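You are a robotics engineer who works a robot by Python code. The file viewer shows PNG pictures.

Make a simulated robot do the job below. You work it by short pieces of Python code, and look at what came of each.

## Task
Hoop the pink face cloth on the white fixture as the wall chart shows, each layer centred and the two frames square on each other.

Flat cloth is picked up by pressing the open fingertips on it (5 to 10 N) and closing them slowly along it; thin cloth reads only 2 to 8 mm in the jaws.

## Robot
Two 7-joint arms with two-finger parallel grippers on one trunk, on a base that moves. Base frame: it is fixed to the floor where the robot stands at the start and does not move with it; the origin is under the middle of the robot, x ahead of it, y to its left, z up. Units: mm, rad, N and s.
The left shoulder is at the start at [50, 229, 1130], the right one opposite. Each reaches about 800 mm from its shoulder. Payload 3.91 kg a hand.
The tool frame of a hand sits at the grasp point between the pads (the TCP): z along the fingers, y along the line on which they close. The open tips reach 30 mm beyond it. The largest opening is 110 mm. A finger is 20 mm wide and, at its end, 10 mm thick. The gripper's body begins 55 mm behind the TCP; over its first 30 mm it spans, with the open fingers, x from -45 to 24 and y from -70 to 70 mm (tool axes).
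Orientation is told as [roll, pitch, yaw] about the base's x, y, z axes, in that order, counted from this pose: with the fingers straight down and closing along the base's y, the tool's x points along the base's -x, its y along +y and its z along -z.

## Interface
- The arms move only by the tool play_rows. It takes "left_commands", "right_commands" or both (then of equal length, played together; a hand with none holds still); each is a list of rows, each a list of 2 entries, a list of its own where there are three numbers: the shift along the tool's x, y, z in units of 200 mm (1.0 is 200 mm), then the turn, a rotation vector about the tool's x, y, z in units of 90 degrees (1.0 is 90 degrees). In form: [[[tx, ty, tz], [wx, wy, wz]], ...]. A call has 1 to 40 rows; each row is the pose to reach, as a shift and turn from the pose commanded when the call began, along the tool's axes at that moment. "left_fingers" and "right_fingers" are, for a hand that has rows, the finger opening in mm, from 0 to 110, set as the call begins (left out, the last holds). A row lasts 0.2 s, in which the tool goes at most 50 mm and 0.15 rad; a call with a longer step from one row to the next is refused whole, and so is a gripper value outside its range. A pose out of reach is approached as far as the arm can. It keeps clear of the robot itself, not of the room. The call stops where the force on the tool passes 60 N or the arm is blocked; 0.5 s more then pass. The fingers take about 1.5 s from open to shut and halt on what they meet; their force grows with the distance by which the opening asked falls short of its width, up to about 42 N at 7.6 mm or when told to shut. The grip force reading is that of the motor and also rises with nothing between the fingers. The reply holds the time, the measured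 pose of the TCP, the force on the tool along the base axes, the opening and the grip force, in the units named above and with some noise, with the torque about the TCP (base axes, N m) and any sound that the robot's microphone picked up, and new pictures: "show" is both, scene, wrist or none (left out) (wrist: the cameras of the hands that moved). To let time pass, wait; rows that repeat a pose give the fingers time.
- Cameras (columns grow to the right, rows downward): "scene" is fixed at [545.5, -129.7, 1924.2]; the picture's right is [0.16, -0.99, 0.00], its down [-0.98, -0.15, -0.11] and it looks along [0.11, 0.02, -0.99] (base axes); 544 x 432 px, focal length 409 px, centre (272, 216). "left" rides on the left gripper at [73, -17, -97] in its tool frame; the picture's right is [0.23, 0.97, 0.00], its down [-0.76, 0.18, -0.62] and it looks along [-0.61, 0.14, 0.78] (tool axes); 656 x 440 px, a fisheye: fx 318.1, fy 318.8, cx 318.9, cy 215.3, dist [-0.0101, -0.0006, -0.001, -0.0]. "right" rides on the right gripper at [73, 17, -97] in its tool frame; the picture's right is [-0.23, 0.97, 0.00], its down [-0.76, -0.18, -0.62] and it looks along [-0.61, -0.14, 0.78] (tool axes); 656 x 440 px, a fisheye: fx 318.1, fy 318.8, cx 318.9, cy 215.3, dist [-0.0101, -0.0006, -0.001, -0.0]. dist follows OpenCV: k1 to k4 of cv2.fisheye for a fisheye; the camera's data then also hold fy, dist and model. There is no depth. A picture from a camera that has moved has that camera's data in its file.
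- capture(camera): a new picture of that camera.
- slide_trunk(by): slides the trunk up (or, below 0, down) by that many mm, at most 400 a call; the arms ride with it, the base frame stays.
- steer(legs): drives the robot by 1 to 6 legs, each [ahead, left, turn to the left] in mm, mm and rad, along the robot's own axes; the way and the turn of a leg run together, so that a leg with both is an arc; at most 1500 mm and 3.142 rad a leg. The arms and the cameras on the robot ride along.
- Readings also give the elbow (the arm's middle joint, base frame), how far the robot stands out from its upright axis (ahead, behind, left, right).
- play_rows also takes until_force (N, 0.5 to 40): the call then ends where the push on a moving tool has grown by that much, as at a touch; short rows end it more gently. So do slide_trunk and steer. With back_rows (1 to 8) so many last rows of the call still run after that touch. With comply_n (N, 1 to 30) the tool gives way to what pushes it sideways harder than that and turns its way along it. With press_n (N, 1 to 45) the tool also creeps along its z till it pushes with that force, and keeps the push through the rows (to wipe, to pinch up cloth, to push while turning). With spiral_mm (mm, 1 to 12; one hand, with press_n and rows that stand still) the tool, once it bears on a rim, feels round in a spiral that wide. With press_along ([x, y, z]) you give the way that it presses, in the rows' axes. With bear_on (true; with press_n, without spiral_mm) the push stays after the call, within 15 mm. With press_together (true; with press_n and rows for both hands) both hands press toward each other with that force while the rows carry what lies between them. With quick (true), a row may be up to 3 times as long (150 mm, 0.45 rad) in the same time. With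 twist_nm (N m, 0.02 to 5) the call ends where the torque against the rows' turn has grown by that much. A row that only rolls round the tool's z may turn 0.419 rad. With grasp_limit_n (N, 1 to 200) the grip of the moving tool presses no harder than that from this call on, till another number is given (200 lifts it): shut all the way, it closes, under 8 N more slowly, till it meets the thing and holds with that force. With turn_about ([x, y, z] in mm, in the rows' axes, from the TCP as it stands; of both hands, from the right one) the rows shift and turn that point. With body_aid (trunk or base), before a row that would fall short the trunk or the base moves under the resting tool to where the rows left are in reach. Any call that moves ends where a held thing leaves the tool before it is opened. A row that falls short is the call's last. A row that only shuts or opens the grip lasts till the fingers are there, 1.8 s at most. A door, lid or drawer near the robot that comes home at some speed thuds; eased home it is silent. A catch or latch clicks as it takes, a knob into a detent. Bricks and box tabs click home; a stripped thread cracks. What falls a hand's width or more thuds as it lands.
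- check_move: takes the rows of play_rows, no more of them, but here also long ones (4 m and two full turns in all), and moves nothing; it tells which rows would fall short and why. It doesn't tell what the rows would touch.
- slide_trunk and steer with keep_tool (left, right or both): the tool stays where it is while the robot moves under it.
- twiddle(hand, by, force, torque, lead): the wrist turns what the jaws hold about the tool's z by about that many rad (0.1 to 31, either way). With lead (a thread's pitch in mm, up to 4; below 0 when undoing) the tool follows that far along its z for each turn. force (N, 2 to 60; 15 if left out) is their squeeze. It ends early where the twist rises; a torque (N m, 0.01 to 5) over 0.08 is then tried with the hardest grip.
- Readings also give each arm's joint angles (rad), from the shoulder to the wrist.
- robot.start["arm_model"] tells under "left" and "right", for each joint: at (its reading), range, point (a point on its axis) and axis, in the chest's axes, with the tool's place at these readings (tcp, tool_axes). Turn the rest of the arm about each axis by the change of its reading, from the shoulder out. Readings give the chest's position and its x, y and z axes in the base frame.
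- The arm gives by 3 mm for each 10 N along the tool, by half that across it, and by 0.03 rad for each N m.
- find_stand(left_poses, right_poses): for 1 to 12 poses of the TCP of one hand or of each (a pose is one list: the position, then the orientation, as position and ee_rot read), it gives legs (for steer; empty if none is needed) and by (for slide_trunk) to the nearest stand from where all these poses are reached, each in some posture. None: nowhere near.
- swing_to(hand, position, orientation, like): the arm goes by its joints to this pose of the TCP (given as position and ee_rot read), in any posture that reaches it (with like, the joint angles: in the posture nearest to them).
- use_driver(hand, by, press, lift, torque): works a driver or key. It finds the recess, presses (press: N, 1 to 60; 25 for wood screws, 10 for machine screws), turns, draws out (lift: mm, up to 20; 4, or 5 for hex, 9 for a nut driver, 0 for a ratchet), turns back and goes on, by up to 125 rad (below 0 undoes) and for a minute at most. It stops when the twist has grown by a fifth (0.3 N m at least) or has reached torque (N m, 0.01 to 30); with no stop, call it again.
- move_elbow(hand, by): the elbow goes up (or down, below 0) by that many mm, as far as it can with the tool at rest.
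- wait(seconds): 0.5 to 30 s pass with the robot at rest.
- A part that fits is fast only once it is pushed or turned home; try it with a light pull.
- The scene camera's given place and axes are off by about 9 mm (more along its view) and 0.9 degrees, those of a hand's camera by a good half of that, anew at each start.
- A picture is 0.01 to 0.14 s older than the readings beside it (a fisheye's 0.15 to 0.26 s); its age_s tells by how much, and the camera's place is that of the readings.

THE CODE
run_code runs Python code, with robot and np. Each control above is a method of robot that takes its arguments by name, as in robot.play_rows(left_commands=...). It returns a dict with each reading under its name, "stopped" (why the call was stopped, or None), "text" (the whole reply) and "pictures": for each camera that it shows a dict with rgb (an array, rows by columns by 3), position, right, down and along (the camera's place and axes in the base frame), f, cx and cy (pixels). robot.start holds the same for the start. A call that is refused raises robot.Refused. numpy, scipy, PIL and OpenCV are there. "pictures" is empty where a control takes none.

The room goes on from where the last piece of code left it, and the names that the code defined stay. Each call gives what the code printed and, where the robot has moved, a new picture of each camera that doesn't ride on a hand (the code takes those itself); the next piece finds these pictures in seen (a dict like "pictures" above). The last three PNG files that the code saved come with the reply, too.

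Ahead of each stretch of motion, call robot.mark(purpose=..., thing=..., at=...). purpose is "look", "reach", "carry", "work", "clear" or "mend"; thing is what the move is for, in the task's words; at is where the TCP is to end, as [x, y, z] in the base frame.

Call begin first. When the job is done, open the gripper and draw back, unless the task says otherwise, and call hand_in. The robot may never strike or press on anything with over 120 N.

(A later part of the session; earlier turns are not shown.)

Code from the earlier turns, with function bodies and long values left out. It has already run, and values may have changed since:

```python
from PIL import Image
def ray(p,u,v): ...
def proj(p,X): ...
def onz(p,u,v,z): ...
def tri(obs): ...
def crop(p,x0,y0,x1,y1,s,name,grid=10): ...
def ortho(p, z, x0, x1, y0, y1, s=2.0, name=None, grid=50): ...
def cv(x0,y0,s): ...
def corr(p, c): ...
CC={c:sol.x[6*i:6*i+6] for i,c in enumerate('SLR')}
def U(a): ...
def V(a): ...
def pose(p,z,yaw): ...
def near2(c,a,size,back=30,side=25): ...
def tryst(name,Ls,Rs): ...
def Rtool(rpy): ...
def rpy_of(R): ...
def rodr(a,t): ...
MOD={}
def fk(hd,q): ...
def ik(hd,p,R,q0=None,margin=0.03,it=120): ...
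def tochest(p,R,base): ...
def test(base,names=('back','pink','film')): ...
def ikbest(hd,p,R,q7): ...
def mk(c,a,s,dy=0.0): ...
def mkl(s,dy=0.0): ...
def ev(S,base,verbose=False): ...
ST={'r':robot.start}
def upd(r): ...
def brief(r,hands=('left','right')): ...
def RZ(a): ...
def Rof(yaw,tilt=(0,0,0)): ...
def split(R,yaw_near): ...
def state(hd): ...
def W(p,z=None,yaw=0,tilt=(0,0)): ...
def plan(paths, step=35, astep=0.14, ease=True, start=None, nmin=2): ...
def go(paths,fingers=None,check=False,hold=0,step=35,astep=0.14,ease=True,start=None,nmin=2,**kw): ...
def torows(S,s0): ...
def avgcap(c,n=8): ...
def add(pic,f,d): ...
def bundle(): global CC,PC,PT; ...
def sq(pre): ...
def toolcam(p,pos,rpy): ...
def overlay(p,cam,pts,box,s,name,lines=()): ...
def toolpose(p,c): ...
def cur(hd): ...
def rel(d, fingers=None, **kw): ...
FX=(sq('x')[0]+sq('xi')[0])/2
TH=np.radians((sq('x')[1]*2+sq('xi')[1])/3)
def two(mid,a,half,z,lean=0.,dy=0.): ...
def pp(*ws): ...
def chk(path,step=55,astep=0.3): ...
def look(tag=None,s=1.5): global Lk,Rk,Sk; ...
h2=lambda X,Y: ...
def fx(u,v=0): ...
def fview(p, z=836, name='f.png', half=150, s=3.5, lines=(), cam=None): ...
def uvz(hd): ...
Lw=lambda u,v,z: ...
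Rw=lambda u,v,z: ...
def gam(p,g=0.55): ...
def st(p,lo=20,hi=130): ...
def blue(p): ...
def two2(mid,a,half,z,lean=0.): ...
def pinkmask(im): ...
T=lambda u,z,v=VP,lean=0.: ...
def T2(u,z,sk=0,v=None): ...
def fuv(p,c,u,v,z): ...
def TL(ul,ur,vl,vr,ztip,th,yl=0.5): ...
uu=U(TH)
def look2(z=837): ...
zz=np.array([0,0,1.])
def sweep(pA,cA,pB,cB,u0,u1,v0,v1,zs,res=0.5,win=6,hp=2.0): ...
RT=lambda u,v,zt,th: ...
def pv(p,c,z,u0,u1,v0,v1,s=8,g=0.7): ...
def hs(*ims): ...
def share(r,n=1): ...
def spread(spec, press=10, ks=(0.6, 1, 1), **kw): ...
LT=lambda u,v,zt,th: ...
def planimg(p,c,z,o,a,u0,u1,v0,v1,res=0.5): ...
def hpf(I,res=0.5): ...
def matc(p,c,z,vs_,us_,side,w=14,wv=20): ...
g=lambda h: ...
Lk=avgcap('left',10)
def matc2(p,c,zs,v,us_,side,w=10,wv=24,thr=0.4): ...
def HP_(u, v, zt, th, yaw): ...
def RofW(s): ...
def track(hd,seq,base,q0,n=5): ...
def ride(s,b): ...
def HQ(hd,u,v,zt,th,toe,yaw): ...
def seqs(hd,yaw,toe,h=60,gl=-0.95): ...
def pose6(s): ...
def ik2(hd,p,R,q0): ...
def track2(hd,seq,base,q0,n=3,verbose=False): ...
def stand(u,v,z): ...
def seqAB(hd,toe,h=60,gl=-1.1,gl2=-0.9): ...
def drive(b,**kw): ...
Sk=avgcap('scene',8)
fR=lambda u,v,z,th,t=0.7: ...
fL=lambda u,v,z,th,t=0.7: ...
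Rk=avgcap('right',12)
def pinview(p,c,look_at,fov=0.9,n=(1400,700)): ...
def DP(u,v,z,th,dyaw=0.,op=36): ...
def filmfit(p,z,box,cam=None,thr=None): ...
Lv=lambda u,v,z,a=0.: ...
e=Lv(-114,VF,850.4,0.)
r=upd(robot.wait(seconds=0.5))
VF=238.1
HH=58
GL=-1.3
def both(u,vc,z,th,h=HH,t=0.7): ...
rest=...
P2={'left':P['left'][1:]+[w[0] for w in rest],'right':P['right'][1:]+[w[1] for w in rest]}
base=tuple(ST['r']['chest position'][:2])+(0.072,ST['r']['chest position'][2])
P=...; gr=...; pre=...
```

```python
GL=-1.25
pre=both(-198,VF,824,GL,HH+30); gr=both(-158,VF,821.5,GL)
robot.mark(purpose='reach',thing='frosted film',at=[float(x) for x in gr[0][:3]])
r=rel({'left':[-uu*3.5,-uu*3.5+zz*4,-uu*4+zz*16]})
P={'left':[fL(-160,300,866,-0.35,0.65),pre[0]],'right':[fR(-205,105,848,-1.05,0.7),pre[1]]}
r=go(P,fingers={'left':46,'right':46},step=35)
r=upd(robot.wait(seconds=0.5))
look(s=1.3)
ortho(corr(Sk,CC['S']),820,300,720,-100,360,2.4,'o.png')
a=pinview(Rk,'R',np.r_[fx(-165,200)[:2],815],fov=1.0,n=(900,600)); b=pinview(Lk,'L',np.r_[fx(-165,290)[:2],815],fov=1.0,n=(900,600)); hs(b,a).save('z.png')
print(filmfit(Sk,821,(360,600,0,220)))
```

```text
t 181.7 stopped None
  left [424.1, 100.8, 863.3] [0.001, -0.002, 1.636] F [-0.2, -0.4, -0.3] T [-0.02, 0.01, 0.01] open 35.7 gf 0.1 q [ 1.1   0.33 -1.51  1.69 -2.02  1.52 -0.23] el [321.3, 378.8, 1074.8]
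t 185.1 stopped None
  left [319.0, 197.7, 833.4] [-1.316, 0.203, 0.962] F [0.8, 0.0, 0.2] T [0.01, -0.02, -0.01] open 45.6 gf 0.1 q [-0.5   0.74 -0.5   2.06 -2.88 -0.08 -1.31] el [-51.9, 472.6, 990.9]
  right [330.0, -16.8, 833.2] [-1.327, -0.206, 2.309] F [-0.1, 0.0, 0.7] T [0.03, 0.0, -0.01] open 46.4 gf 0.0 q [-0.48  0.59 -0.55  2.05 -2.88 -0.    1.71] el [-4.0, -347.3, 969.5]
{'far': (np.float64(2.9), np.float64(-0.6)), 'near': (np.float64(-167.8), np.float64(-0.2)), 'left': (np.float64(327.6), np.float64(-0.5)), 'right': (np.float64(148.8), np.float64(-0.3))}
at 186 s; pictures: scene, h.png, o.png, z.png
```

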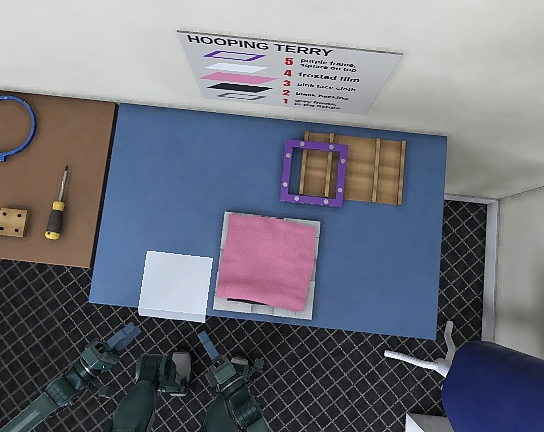

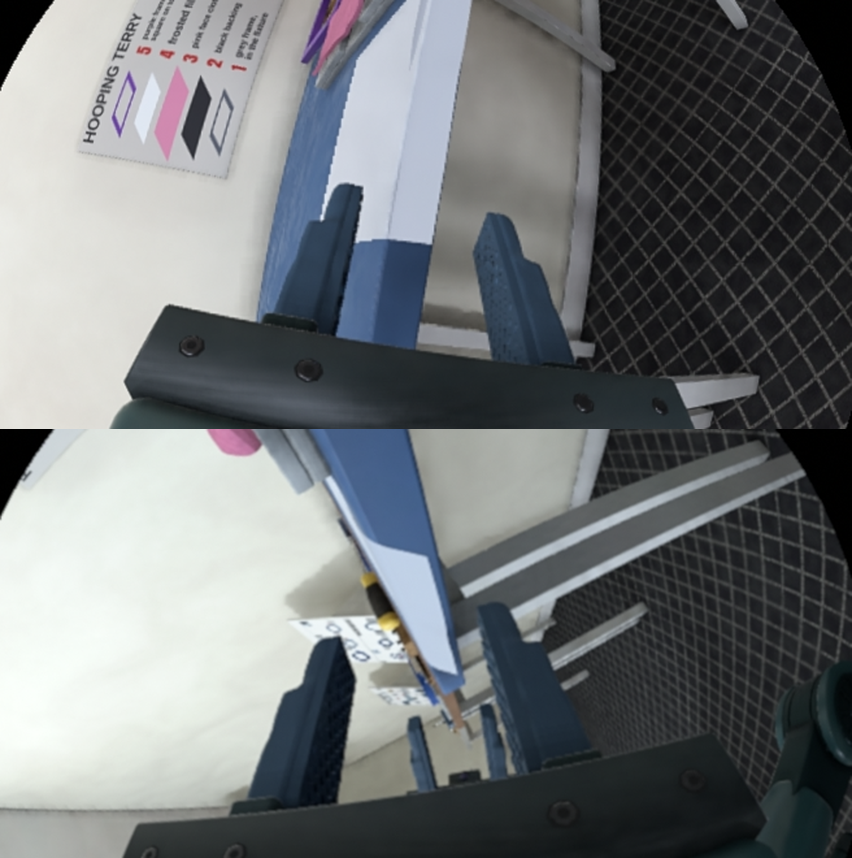

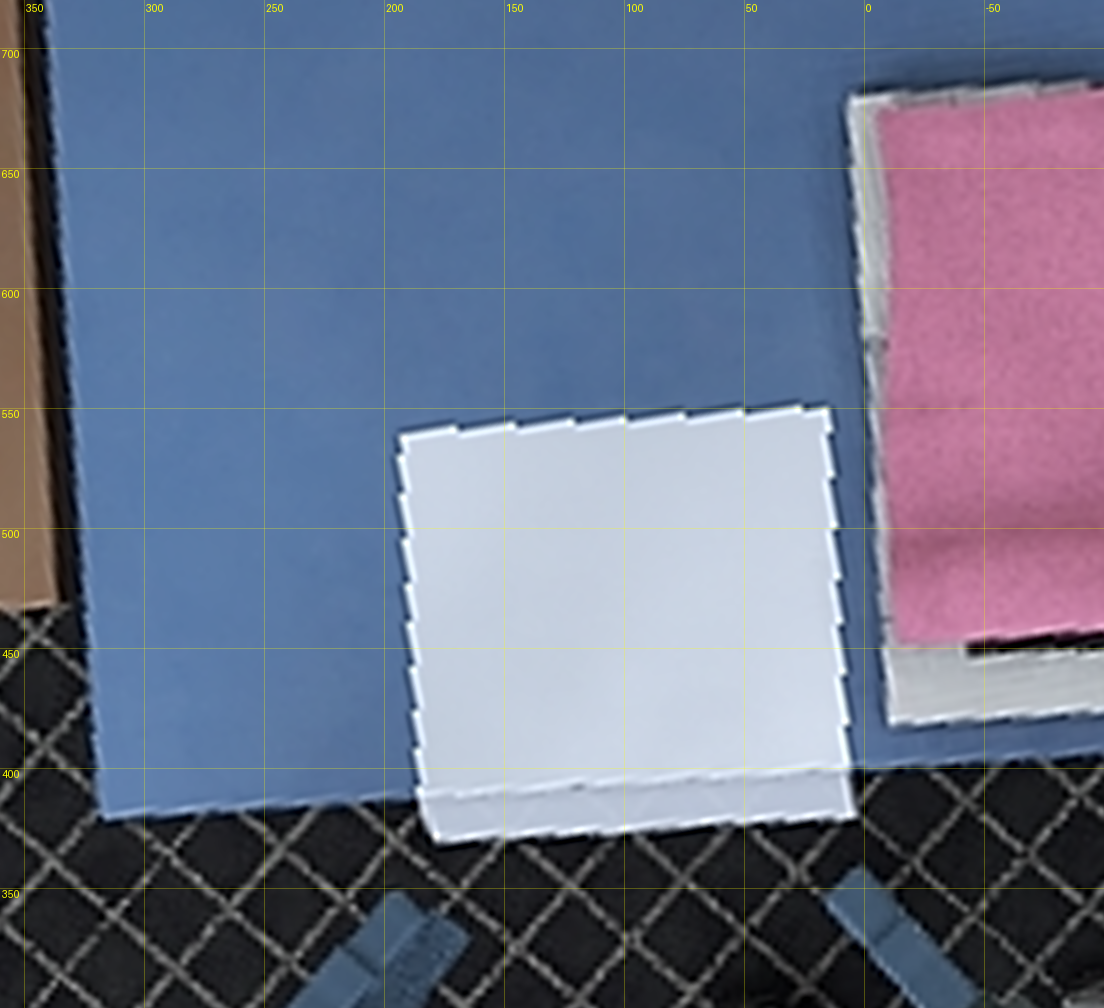

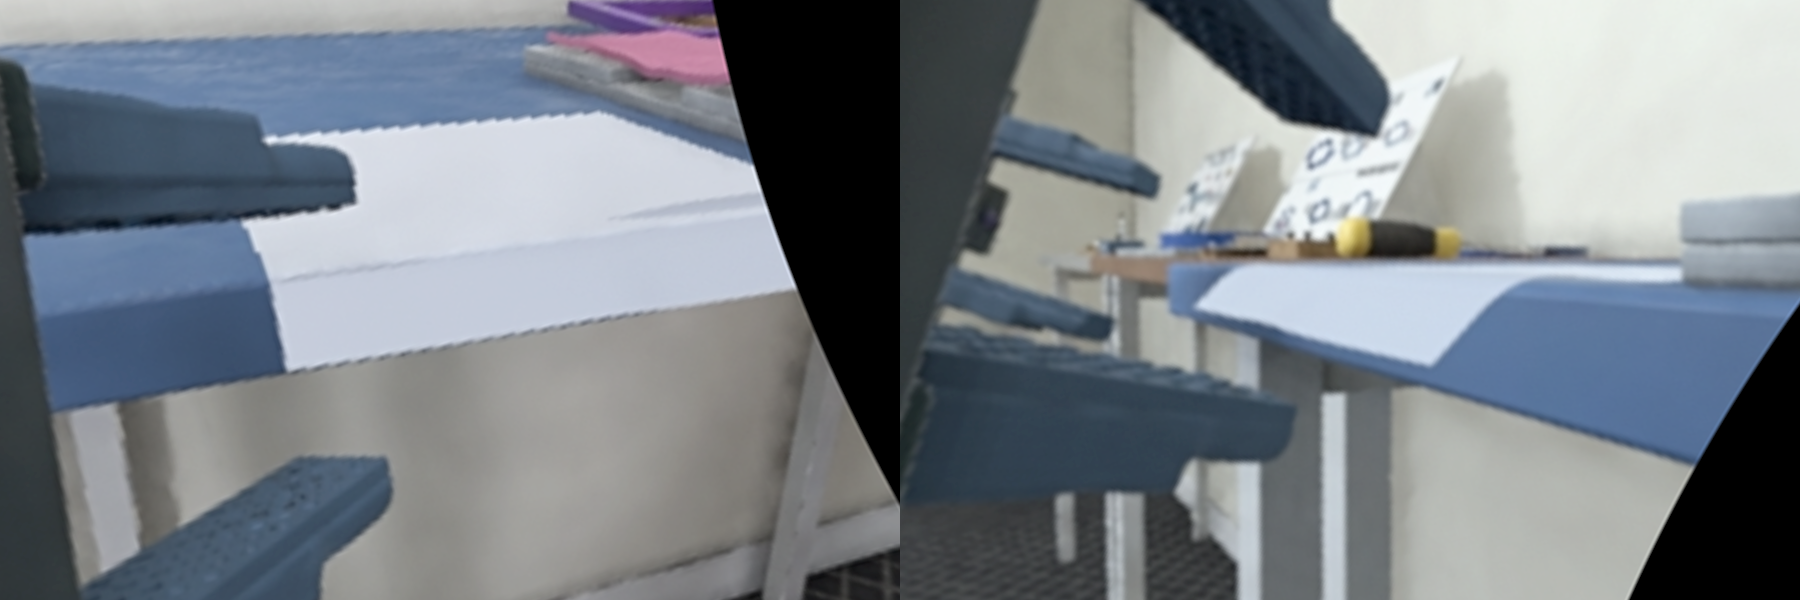

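```python
Lk=avgcap('left',8); Rk=avgcap('right',8)
a=Image.fromarray(Lk['rgb'][130:230,250:370]).resize((840,700),Image.BICUBIC); b=Image.fromarray(Rk['rgb'][50:210,250:390]).resize((700,800),Image.BICUBIC)
hs(a,b).save('z.png')
for p in (Lk,Rk): print(RZ(-TH)@(np.array(p['position'])-FX)+[0,0,FX[2]])
```

```text
[-327.746  351.893  889.4  ]
[-252.105   13.86   824.2  ]
at 186 s; pictures: z.png
```

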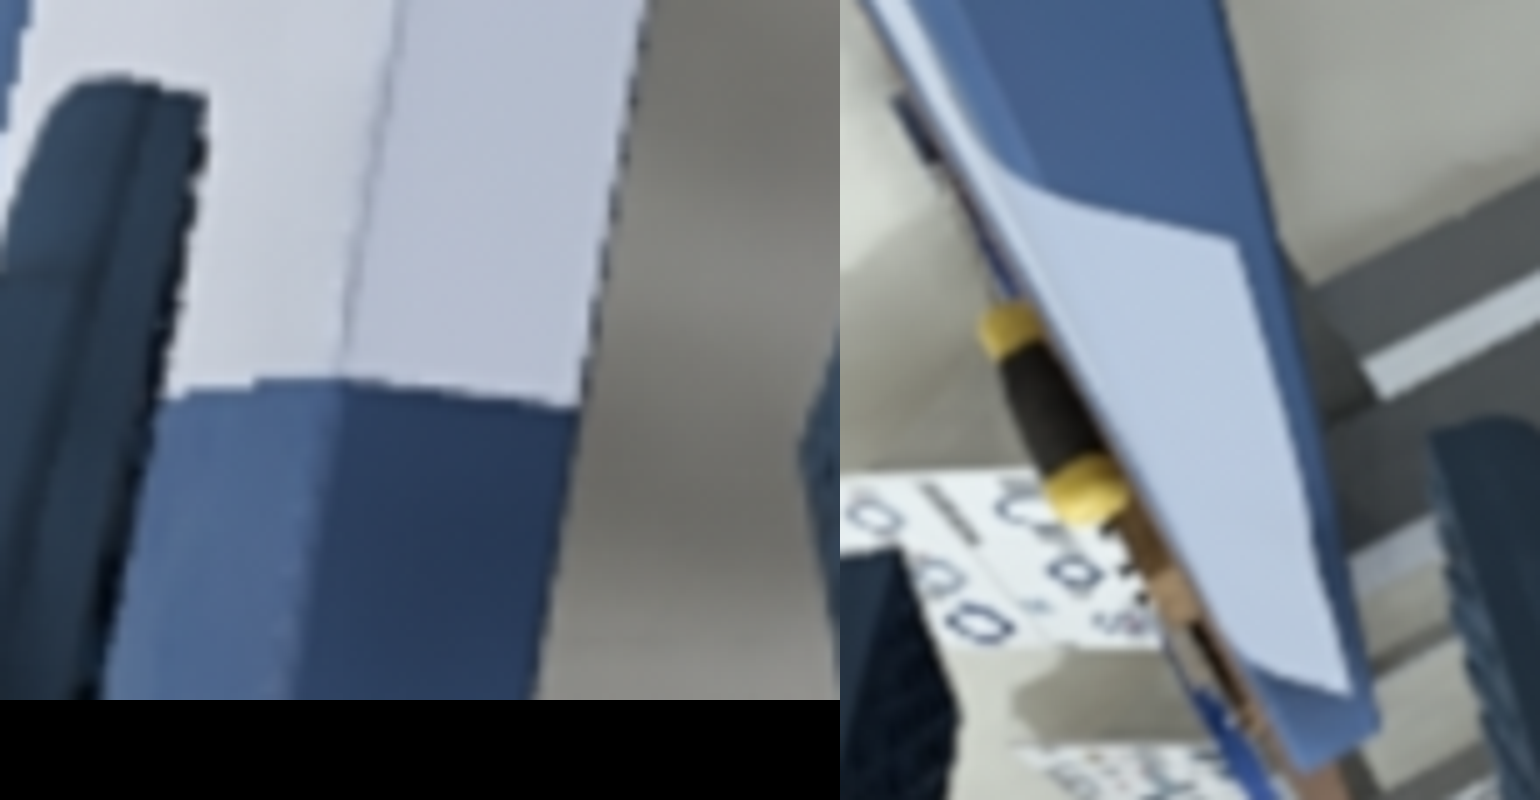

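```python
look(2)
print(uvz('left'),uvz('right'))
```

```text
[-217.428  345.504  833.948] [-220.303  131.49   832.74 ]
at 186 s; pictures: h.png, o.png
```

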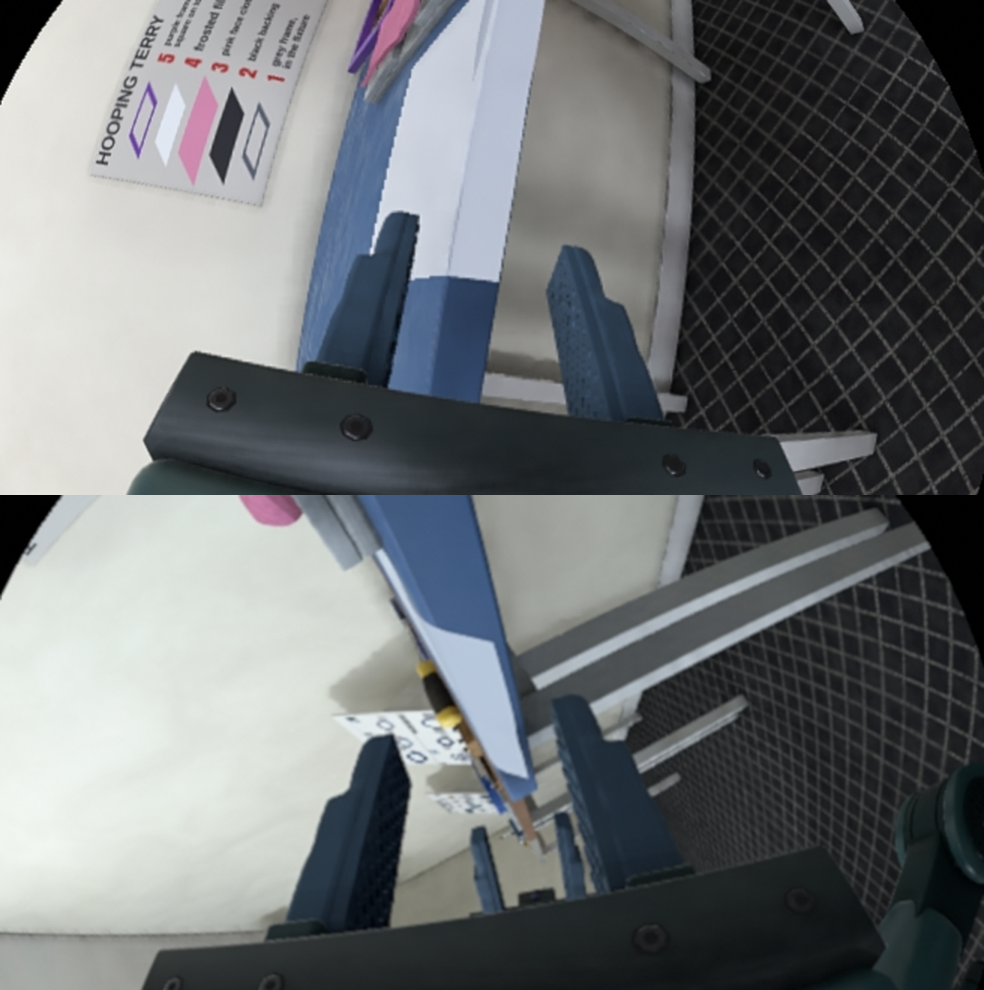

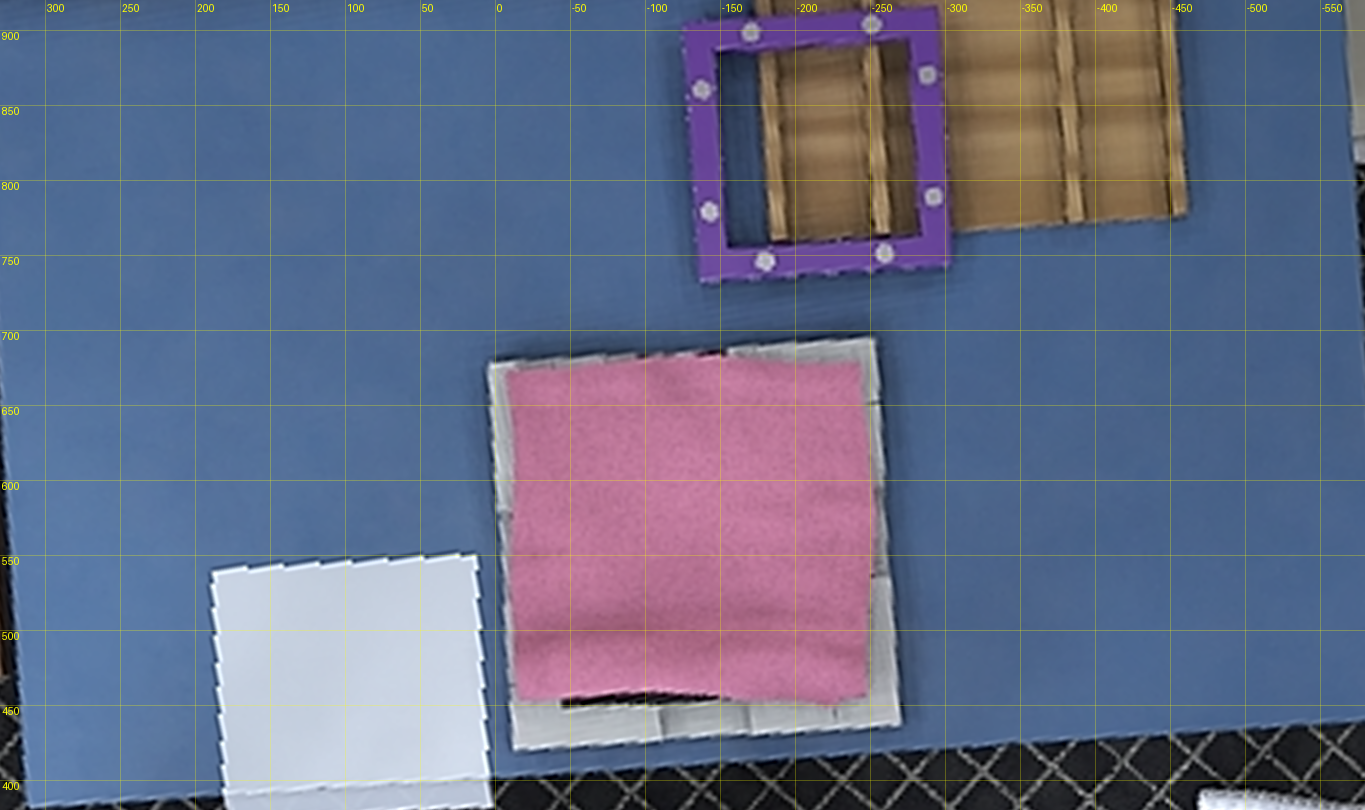

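```python
cl=corr(Lk,CC['L']); cr=corr(Rk,CC['R']); cs=corr(Sk,CC['S'])
def F(X): X=np.array(X,float); d=X-FX; return np.array([d[:2]@U(TH)[:2],d[:2]@V(TH)[:2],X[2]]).round(1)
X,e=tri([(cl,332.5,187.5),(cr,351.5,188.5)]); print('near-left',F(X),e)
def onv(p,px,py,v):
    d=ray(p,px,py); o=np.array(p['position']); t=(v-(o-FX)[:2]@V(TH)[:2])/(d[:2]@V(TH)[:2]); return F(o+d*t)
print('R near-right',onv(cr,329,98,148.5),'R near-left',onv(cr,351.5,188.5,327.3),'L near-left',onv(cl,332.5,187.5,327.3))
print('R bend right',onv(cr,287,88,148.5))
def corners(s,op):
    R=Rof(s[3],(s[4],s[5],0)); o=[]
    for sy in (-1,1):
        for yy in (op/2,op/2+10):
            o.append([F(s[:3]+R@np.array([x,sy*yy,30])) for x in (-10,10)])
    return o
for th,u,z,op in ((GL,-198,824,46),(GL,-158,821,46),(GL,-158,821,0),(-1.45,-160,815,46),(-1.45,-158,815,0)):
    print(th,u,z,op)
    for s in both(u,VF,z,th): 
        print(' TCP',F(s[:3]))
        for c in corners(s,op): print('   ',c)
A=Image.fromarray(Lk['rgb'][100:260,240:400]).resize((800,800),Image.LANCZOS); B=Image.fromarray(Rk['rgb'][60:220,240:400]).resize((800,800),Image.LANCZOS)
I=Image.new('RGB',(1600,800)); I.paste(A,(0,0)); I.paste(B,(800,0)); I.save('z.png')
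```

```text
near-left [-169.3  330.7  805.5] [array([-0.2, -0.1]), array([ 0.1, -0. ])]
R near-right [-173.3  148.5  805.5] R near-left [-170.1  327.3  805.9] L near-left [-145.8  327.3  792.8]
R bend right [-156.2  148.5  820.4]
-1.25 -198 824 46
 TCP [-219.8  315.4  831.2]
    [array([-184.6,  303.7,  843.8]), array([-196.9,  288.5,  847.9])]
    [array([-181.5,  303.7,  853.3]), array([-193.7,  288.5,  857.3])]
    [array([-199.1,  303.7,  800.1]), array([-211.4,  288.5,  804.2])]
    [array([-202.3,  303.7,  790.7]), array([-214.5,  288.5,  794.7])]
 TCP [-219.8  160.8  831.2]
    [array([-196.9,  187.7,  847.9]), array([-184.6,  172.5,  843.8])]
    [array([-193.7,  187.7,  857.3]), array([-181.5,  172.5,  853.3])]
    [array([-211.4,  187.7,  804.2]), array([-199.1,  172.5,  800.1])]
    [array([-214.5,  187.7,  794.7]), array([-202.3,  172.5,  790.7])]
-1.25 -158 821 46
 TCP [-179.8  315.4  828.2]
    [array([-144.6,  303.7,  840.8]), array([-156.9,  288.5,  844.9])]
    [array([-141.5,  303.7,  850.3]), array([-153.7,  288.5,  854.3])]
    [array([-159.1,  303.7,  797.1]), array([-171.4,  288.5,  801.2])]
    [array([-162.3,  303.7,  787.7]), array([-174.5,  288.5,  791.7])]
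 TCP [-179.8  160.8  828.2]
    [array([-156.9,  187.7,  844.9]), array([-144.6,  172.5,  840.8])]
    [array([-153.7,  187.7,  854.3]), array([-141.5,  172.5,  850.3])]
    [array([-171.4,  187.7,  801.2]), array([-159.1,  172.5,  797.1])]
    [array([-174.5,  187.7,  791.7]), array([-162.3,  172.5,  787.7])]
-1.25 -158 821 0
 TCP [-179.8  315.4  828.2]
    [array([-151.9,  303.7,  819. ]), array([-164.1,  288.5,  823. ])]
    [array([-148.7,  303.7,  828.5]), array([-161. ,  288.5,  832.5])]
    [array([-151.9,  303.7,  819. ]), array([-164.1,  288.5,  823. ])]
    [array([-155. ,  303.7,  809.5]), array([-167.3,  288.5,  813.5])]
 TCP [-179.8  160.8  828.2]
    [array([-164.1,  187.7,  823. ]), array([-151.9,  172.5,  819. ])]
    [array([-161. ,  187.7,  832.5]), array([-148.7,  172.5,  828.5])]
    [array([-164.1,  187.7,  823. ]), array([-151.9,  172.5,  819. ])]
    [array([-167.3,  187.7,  813.5]), array([-155. ,  172.5,  809.5])]
-1.45 -160 815 46
 TCP [-182.8  315.4  817.8]
    [array([-150.8,  303.7,  837.1]), array([-163.6,  288.5,  838.6])]
    [array([-149.6,  303.7,  847. ]), array([-162.4,  288.5,  848.5])]
    [array([-156.4,  303.7,  791.4]), array([-169.2,  288.5,  792.9])]
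    [array([-157.6,  303.7,  781.5]), array([-170.4,  288.5,  783. ])]
 TCP [-182.8  160.8  817.8]
    [array([-163.6,  187.7,  838.6]), array([-150.8,  172.5,  837.1])]
    [array([-162.4,  187.7,  848.5]), array([-149.6,  172.5,  847. ])]
    [array([-169.2,  187.7,  792.9]), array([-156.4,  172.5,  791.4])]
    [array([-170.4,  187.7,  783. ]), array([-157.6,  172.5,  781.5])]
-1.45 -158 815 0
 TCP [-180.8  315.4  817.8]
    [array([-151.6,  303.7,  814.2]), array([-164.4,  288.5,  815.8])]
    [array([-150.4,  303.7,  824.2]), array([-163.2,  288.5,  825.7])]
    [array([-151.6,  303.7,  814.2]), array([-164.4,  288.5,  815.8])]
    [array([-152.8,  303.7,  804.3]), array([-165.6,  288.5,  805.8])]
 TCP [-180.8  160.8  817.8]
    [array([-164.4,  187.7,  815.8]), array([-151.6,  172.5,  814.2])]
    [array([-163.2,  187.7,  825.7]), array([-150.4,  172.5,  824.2])]
    [array([-164.4,  187.7,  815.8]), array([-151.6,  172.5,  814.2])]
    [array([-165.6,  187.7,  805.8]), array([-152.8,  172.5,  804.3])]
at 186 s; pictures: z.png
```

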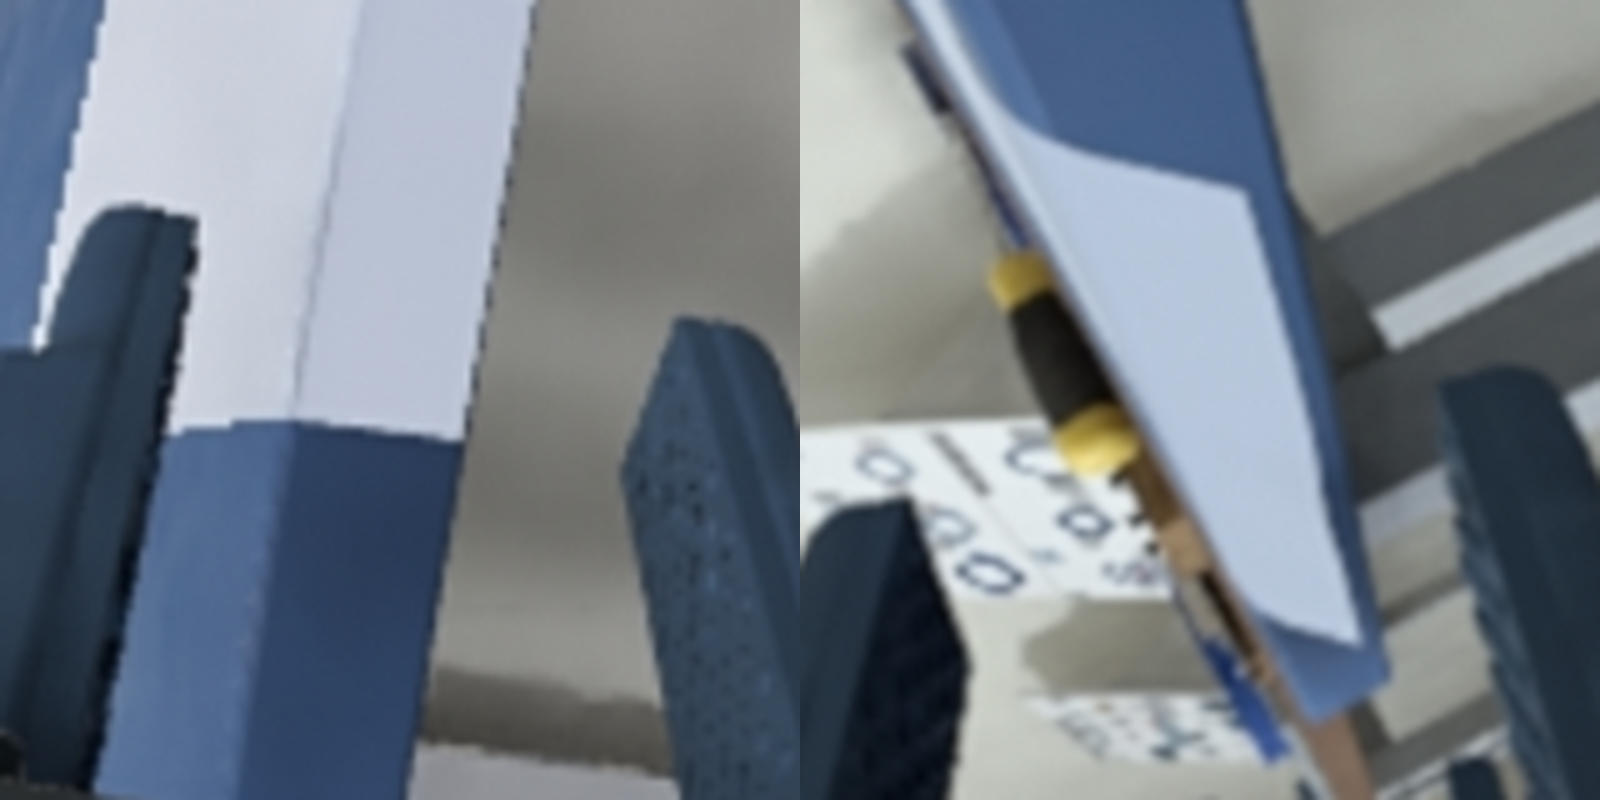

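```python
w1=both(-178,VF,818,GL,HH+17); w2=both(-152,VF,817,GL); w3=both(-158.5,VF,821,GL)
robot.mark(purpose='reach',thing='frosted film',at=[float(x) for x in w3[0][:3]])
r=go(pp(w1,w2),step=8,until_force=5)
print(uvz('left'),uvz('right'))
look(2)
import os; os.remove('o.png')
```

```text
t 188.5 stopped None
  left [362.7, 168.1, 822.0] [-1.327, 0.207, 0.959] F [0.6, -0.5, 0.2] T [-0.01, 0.0, 0.02] open 45.6 gf 0.1 q [-0.3   0.64 -0.61  1.95 -2.87 -0.01 -1.32] el [-13.0, 455.6, 960.9]
  right [373.8, 14.7, 823.3] [-1.321, -0.2, 2.312] F [-1.4, -0.9, -0.5] T [-0.01, -0.02, -0.02] open 46.4 gf 0.1 q [-0.32  0.48 -0.59  1.94 -2.57  0.09  1.39] el [28.2, -315.1, 937.6]
[-175.877  312.921  822.372] [-173.945  160.44   822.489]
at 188 s; pictures: scene, h.png
```

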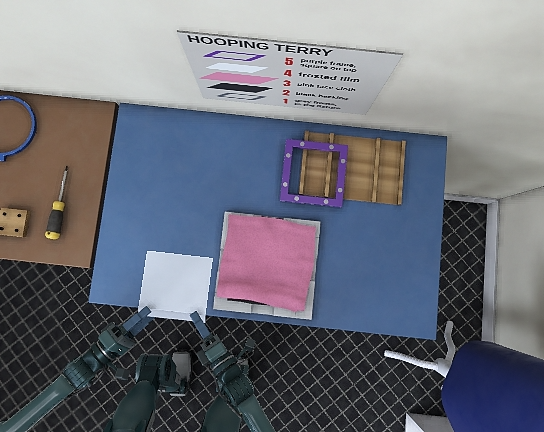

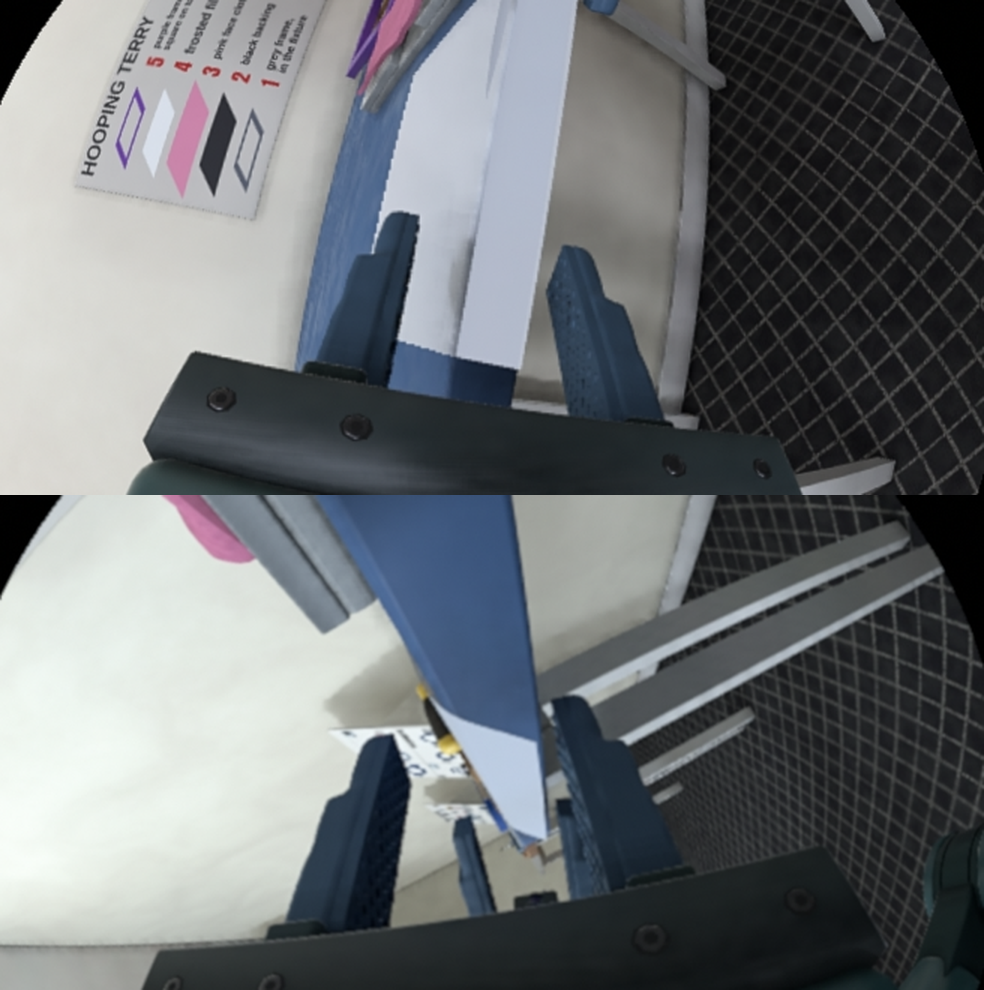

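```python
robot.mark(purpose='reach',thing='frosted film',at=[float(x) for x in w3[0][:3]])
r=go(pp(w3),fingers={'left':0,'right':0},step=3,nmin=4,hold=1,grasp_limit_n=200)
print(uvz('left'),uvz('right'))
look(2)
print(filmfit(Sk,821,(340,600,-30,240)))
ortho(corr(Sk,CC['S']),821,320,620,-60,260,3,'o.png')
```

```text
t 190.1 stopped None
  left [357.5, 169.3, 830.3] [-1.332, 0.201, 0.956] F [0.8, -1.8, 2.9] T [-0.09, -0.14, 0.0] open 1.6 gf 42.2 q [-0.33  0.66 -0.59  1.98 -2.87 -0.01 -1.32] el [-18.4, 455.4, 964.8]
  right [368.9, 16.4, 830.2] [-1.329, -0.206, 2.313] F [-0.5, 1.9, 2.5] T [0.02, -0.09, 0.04] open 1.8 gf 42.3 q [-0.34  0.47 -0.57  1.97 -2.5   0.1   1.31] el [21.5, -312.5, 937.8]
[-180.521  315.638  830.305] [-178.602  160.775  829.953]
{'far': (np.float64(-3.3), np.float64(-0.4)), 'near': (np.float64(-171.6), np.float64(0.0)), 'left': (np.float64(325.6), np.float64(4.9)), 'right': (np.float64(152.1), np.float64(-6.2))}
at 190 s; pictures: scene, h.png, o.png
```

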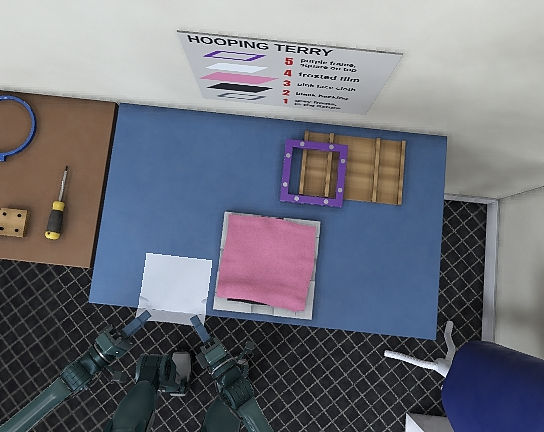

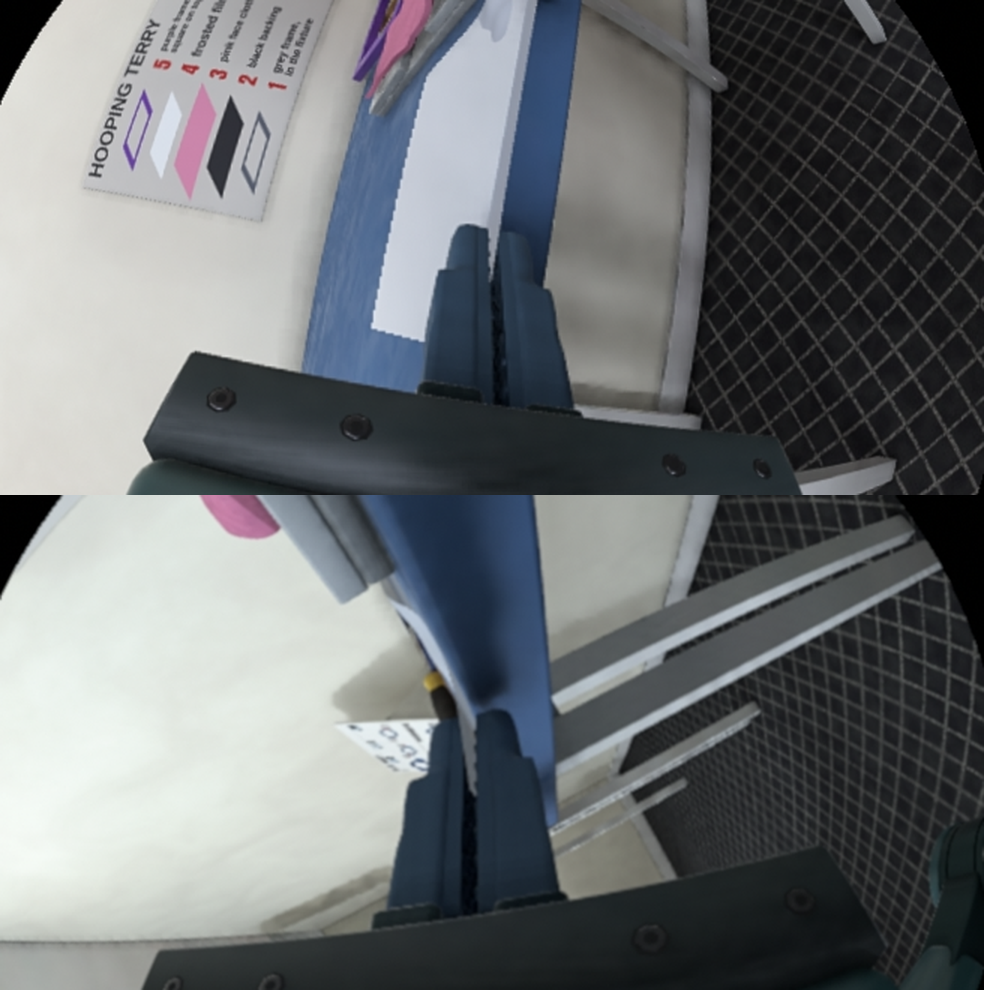

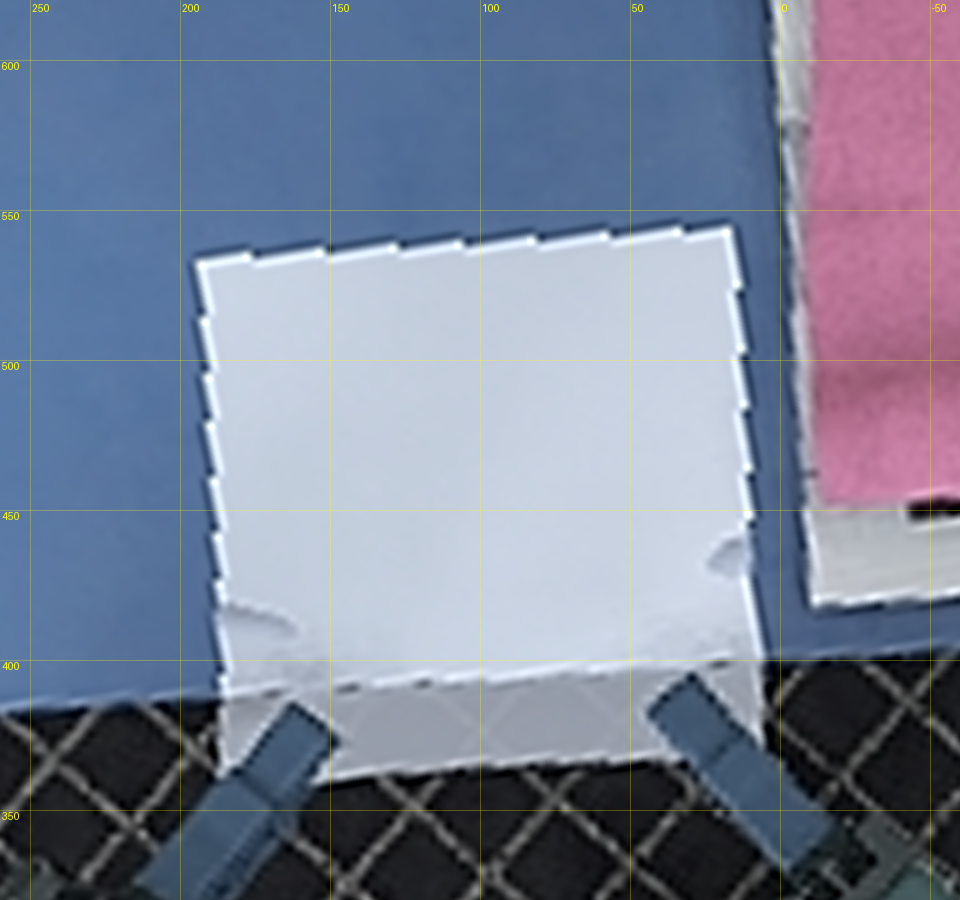

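```python
print(r['robot x, y, heading'],r['chest position'])
print({k:v for k,v in r.items() if 'stand' in k or 'out' in k})
chk(pp(both(-120,VF,880,-1.05),both(-60,VF,970,-0.8),both(-10,VF,1040,-0.6)))
```

```text
[28.6, 45.2, 0.072] [24.9, 48.5, 1209.0]
{"left joints allow a turn about the tool's z of": [1.571, -5.76], "right joints allow a turn about the tool's z of": [2.094, -4.712], 'stands out': [371.0, 295.0, 482.0, 430.0]}
7 every row is in reach
at 190 s; pictures: scene
```

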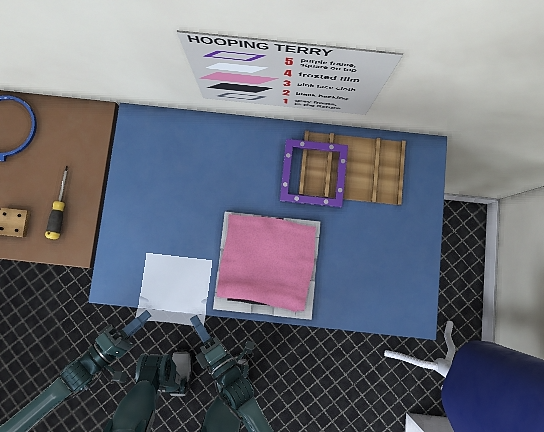

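```python
q0={hd:r[hd+'_joint angles'] for hd in ('left','right')}
b0=stand(-516,212.4,1209)
lift=[both(-158.5,VF,821,GL),both(-120,VF,880,-1.05),both(-60,VF,970,-0.8),both(-10,VF,1040,-0.6)]
def endq(hd,seq,base,q0,n=3):
    q=np.array(q0,float)
    for a,b in zip(seq[:-1],seq[1:]):
        for t in np.linspace(0,1,n+1)[1:]:
            s=a+(b-a)*t; p,R=tochest(s[:3],RofW(s),base); q,ep,er,pts=ik2(hd,p,R,q)
    return q
q1={hd:endq(hd,[w[i] for w in lift],b0,q0[hd]) for i,hd in enumerate(('left','right'))}
print({k:v.round(2) for k,v in q1.items()})
for su,sv in ((-470,0),(-470,-25),(-440,-25),(-440,0),(-500,-25),(-410,-25)):
    b=stand(su,sv,1209); du=su+516; dv=sv-212.4
    seq=[both(-10+du,VF+dv,1040,-0.6),both(60,0,1010,-0.6),both(0,0,950,-0.8),both(-65,0,856,-0.95),both(-110,0,885,-0.95,HH+30),both(-160,0,960,-0.7,HH+90)]
    print(su,sv,[np.round(track2(hd,[w[i] for w in seq],b,q1[hd]),2) for i,hd in enumerate(('left','right'))])
```

```text
{'left': array([ 0.68,  0.62, -0.52,  2.  , -2.  ,  1.28, -0.95]), 'right': array([ 0.72,  0.48, -0.59,  1.99, -2.14,  1.32,  2.28])}
-470 0 [array([ 28.57,   0.  , 289.08]), array([ 28.6 ,   0.  , 289.08])]
-470 -25 [array([ 17.91,   0.  , 302.19]), array([ 36.08,   0.  , 276.8 ])]
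-440 -25 [array([ 41.88,   0.  , 280.77]), array([ 62.6 ,   0.  , 253.24])]
-440 0 [array([ 53.92,   0.  , 266.61]), array([ 53.93,   0.  , 266.61])]
-500 -25 [array([  0.05,   0.03, 324.97]), array([  7.3 ,   0.  , 301.51])]
-410 -25 [array([ 62.37,   0.  , 261.05]), array([ 85.73,   0.  , 231.18])]
at 190 s; pictures: none, as the robot has not moved
```

```python
b=stand(-470,0,1209); du=46; dv=-212.4
seq=[both(-10+du,VF+dv,1040,-0.6),both(60,0,1010,-0.6),both(0,0,950,-0.8),both(-65,0,856,-0.95),both(-110,0,885,-0.95,HH+30),both(-160,0,960,-0.7,HH+90)]
for i,hd in enumerate(('left','right')): track2(hd,[w[i] for w in seq],b,q1[hd],verbose=True)
print(MOD['left']['rg'])
for su,sv,sz in ((-470,0,1209),(-500,0,1209),(-516,0,1209),(-516,-25,1209),(-540,-10,1209)):
    b=stand(su,sv,sz); du=su+516; dv=sv-212.4
    seq=[both(-10+du,VF+dv,1040,-0.6),both(60,0,1010,-0.6),both(0,0,950,-0.8),both(-65,0,856,-0.95),both(-110,0,885,-0.95,HH+30)]
    print(su,sv,[np.round(track2(hd,[w[i] for w in seq],b,q1[hd]),2) for i,hd in enumerate(('left','right'))])
```

```text
[ 0.8   0.65 -0.76  1.89 -2.    1.09 -0.92] err 0.0 elbow [ 243.  405. -168.] wrist [435. 200. -60.]
   [ 0.48  0.77 -0.79  2.12 -2.37  0.81 -0.87] err 0.0 elbow [ 170.  433. -201.] wrist [ 349.  200. -142.]
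   [-0.26  0.29 -0.29  2.11 -2.41  0.76 -1.73] err 0.0 elbow [  -8.  312. -294.] wrist [ 268.  200. -255.]
   [-0.45  0.22 -0.11  2.3  -2.32  0.9  -1.87] err 0.0 elbow [ -65.  295. -281.] wrist [ 223.  230. -226.]
   [-0.49  0.86  0.08  2.51 -2.    0.89 -1.3 ] err 28.6 elbow [ -27.  464. -188.] wrist [ 219.  300. -133.]
   [ 0.72  0.57 -0.64  1.89 -2.06  1.18  2.17] err 0.0 elbow [ 238. -386. -190.] wrist [ 435. -200.  -60.]
   [ 0.31  0.61 -0.57  2.12 -2.35  0.96  2.08] err 0.0 elbow [ 146. -397. -243.] wrist [ 349. -200. -142.]
   [-0.27  0.24 -0.25  2.11 -2.4   0.8   1.35] err 0.0 elbow [ -13. -297. -296.] wrist [ 268. -200. -255.]
   [-0.46  0.19 -0.09  2.3  -2.32  0.92  1.25] err 0.0 elbow [ -67. -286. -282.] wrist [ 223. -230. -226.]
   [-0.38  0.29  0.24  2.51 -2.05  1.42  1.57] err 28.6 elbow [ -42. -323. -281.] wrist [ 219. -300. -133.]
[[-1.152  2.967]
 [-0.401  2.566]
 [-2.566  2.566]
 [ 0.035  2.513]
 [-2.862  2.862]
 [-2.007  2.007]
 [-3.002  3.002]]
-470 0 [array([  0.03,   0.21, 289.08]), array([  0.03,   0.21, 289.08])]
-500 0 [array([  0.03,   0.28, 312.81]), array([  0.02,   0.28, 312.82])]
-516 0 [array([  0.08,   0.32, 325.9 ]), array([  0.03,   0.32, 325.9 ])]
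-516 -25 [array([  0.01,   0.33, 337.58]), array([  0.09,   0.33, 315.06])]
-540 -10 [array([  0.02,   0.39, 350.29]), array([  0.03,   0.39, 341.8 ])]
at 190 s; pictures: none, as the robot has not moved
```

```python
w=[both(-125,VF,875,-1.05),both(-65,VF,965,-0.8),both(-10,VF,1040,-0.6)]
robot.mark(purpose='carry',thing='frosted film',at=[float(x) for x in w[-1][0][:3]])
r=go(pp(*w),step=28)
robot.wait(0.5)
print(uvz('left'),uvz('right'))
look(2)
os.remove('o.png')
```

```text
t 193.4 stopped None
  left [516.3, 179.9, 1055.2] [-0.723, 0.556, 1.199] F [0.2, -1.1, -0.5] T [-0.01, -0.05, -0.03] open 1.6 gf 42.0 q [ 0.65  0.53 -0.45  1.97 -2.06  1.36 -1.  ] el [226.4, 439.2, 1003.3]
  right [523.5, 26.1, 1058.3] [-0.719, -0.557, 2.077] F [-0.9, 0.5, -0.2] T [0.05, -0.06, 0.0] open 1.8 gf 41.9 q [ 0.55  0.11 -0.25  1.98 -2.38  1.66  2.  ] el [271.6, -193.1, 955.0]
Traceback (most recent call last):
  File "code130", line 4, in <module>
    robot.wait(0.5)
    ~~~~~~~~~~^^^^^
TypeError: Robot.__getattr__.<locals>.call() takes 0 positional arguments but 1 was given
at 194 s; pictures: scene
```

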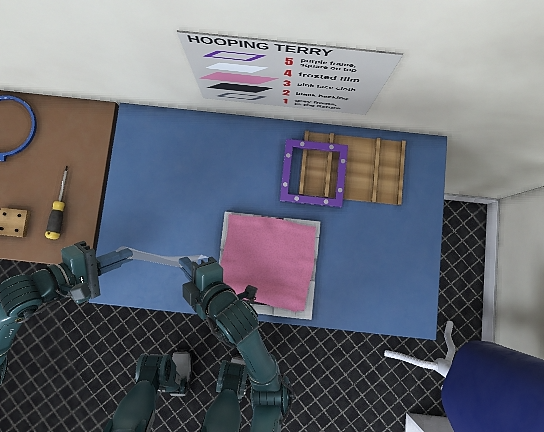

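```python
print(uvz('left'),uvz('right'))
Lk=avgcap('left',4); Rk=avgcap('right',4); Sk=avgcap('scene',4)
Image.fromarray(np.vstack([np.array(Image.fromarray(p['rgb']).resize((984,660),Image.LANCZOS)) for p in (Lk,Rk)])).save('h.png')
print(r['stands out'])
```

```text
[ -21.181  314.912 1054.857] [ -23.887  161.763 1057.93 ]
[531.0, 295.0, 447.0, 312.0]
at 194 s; pictures: h.png
```

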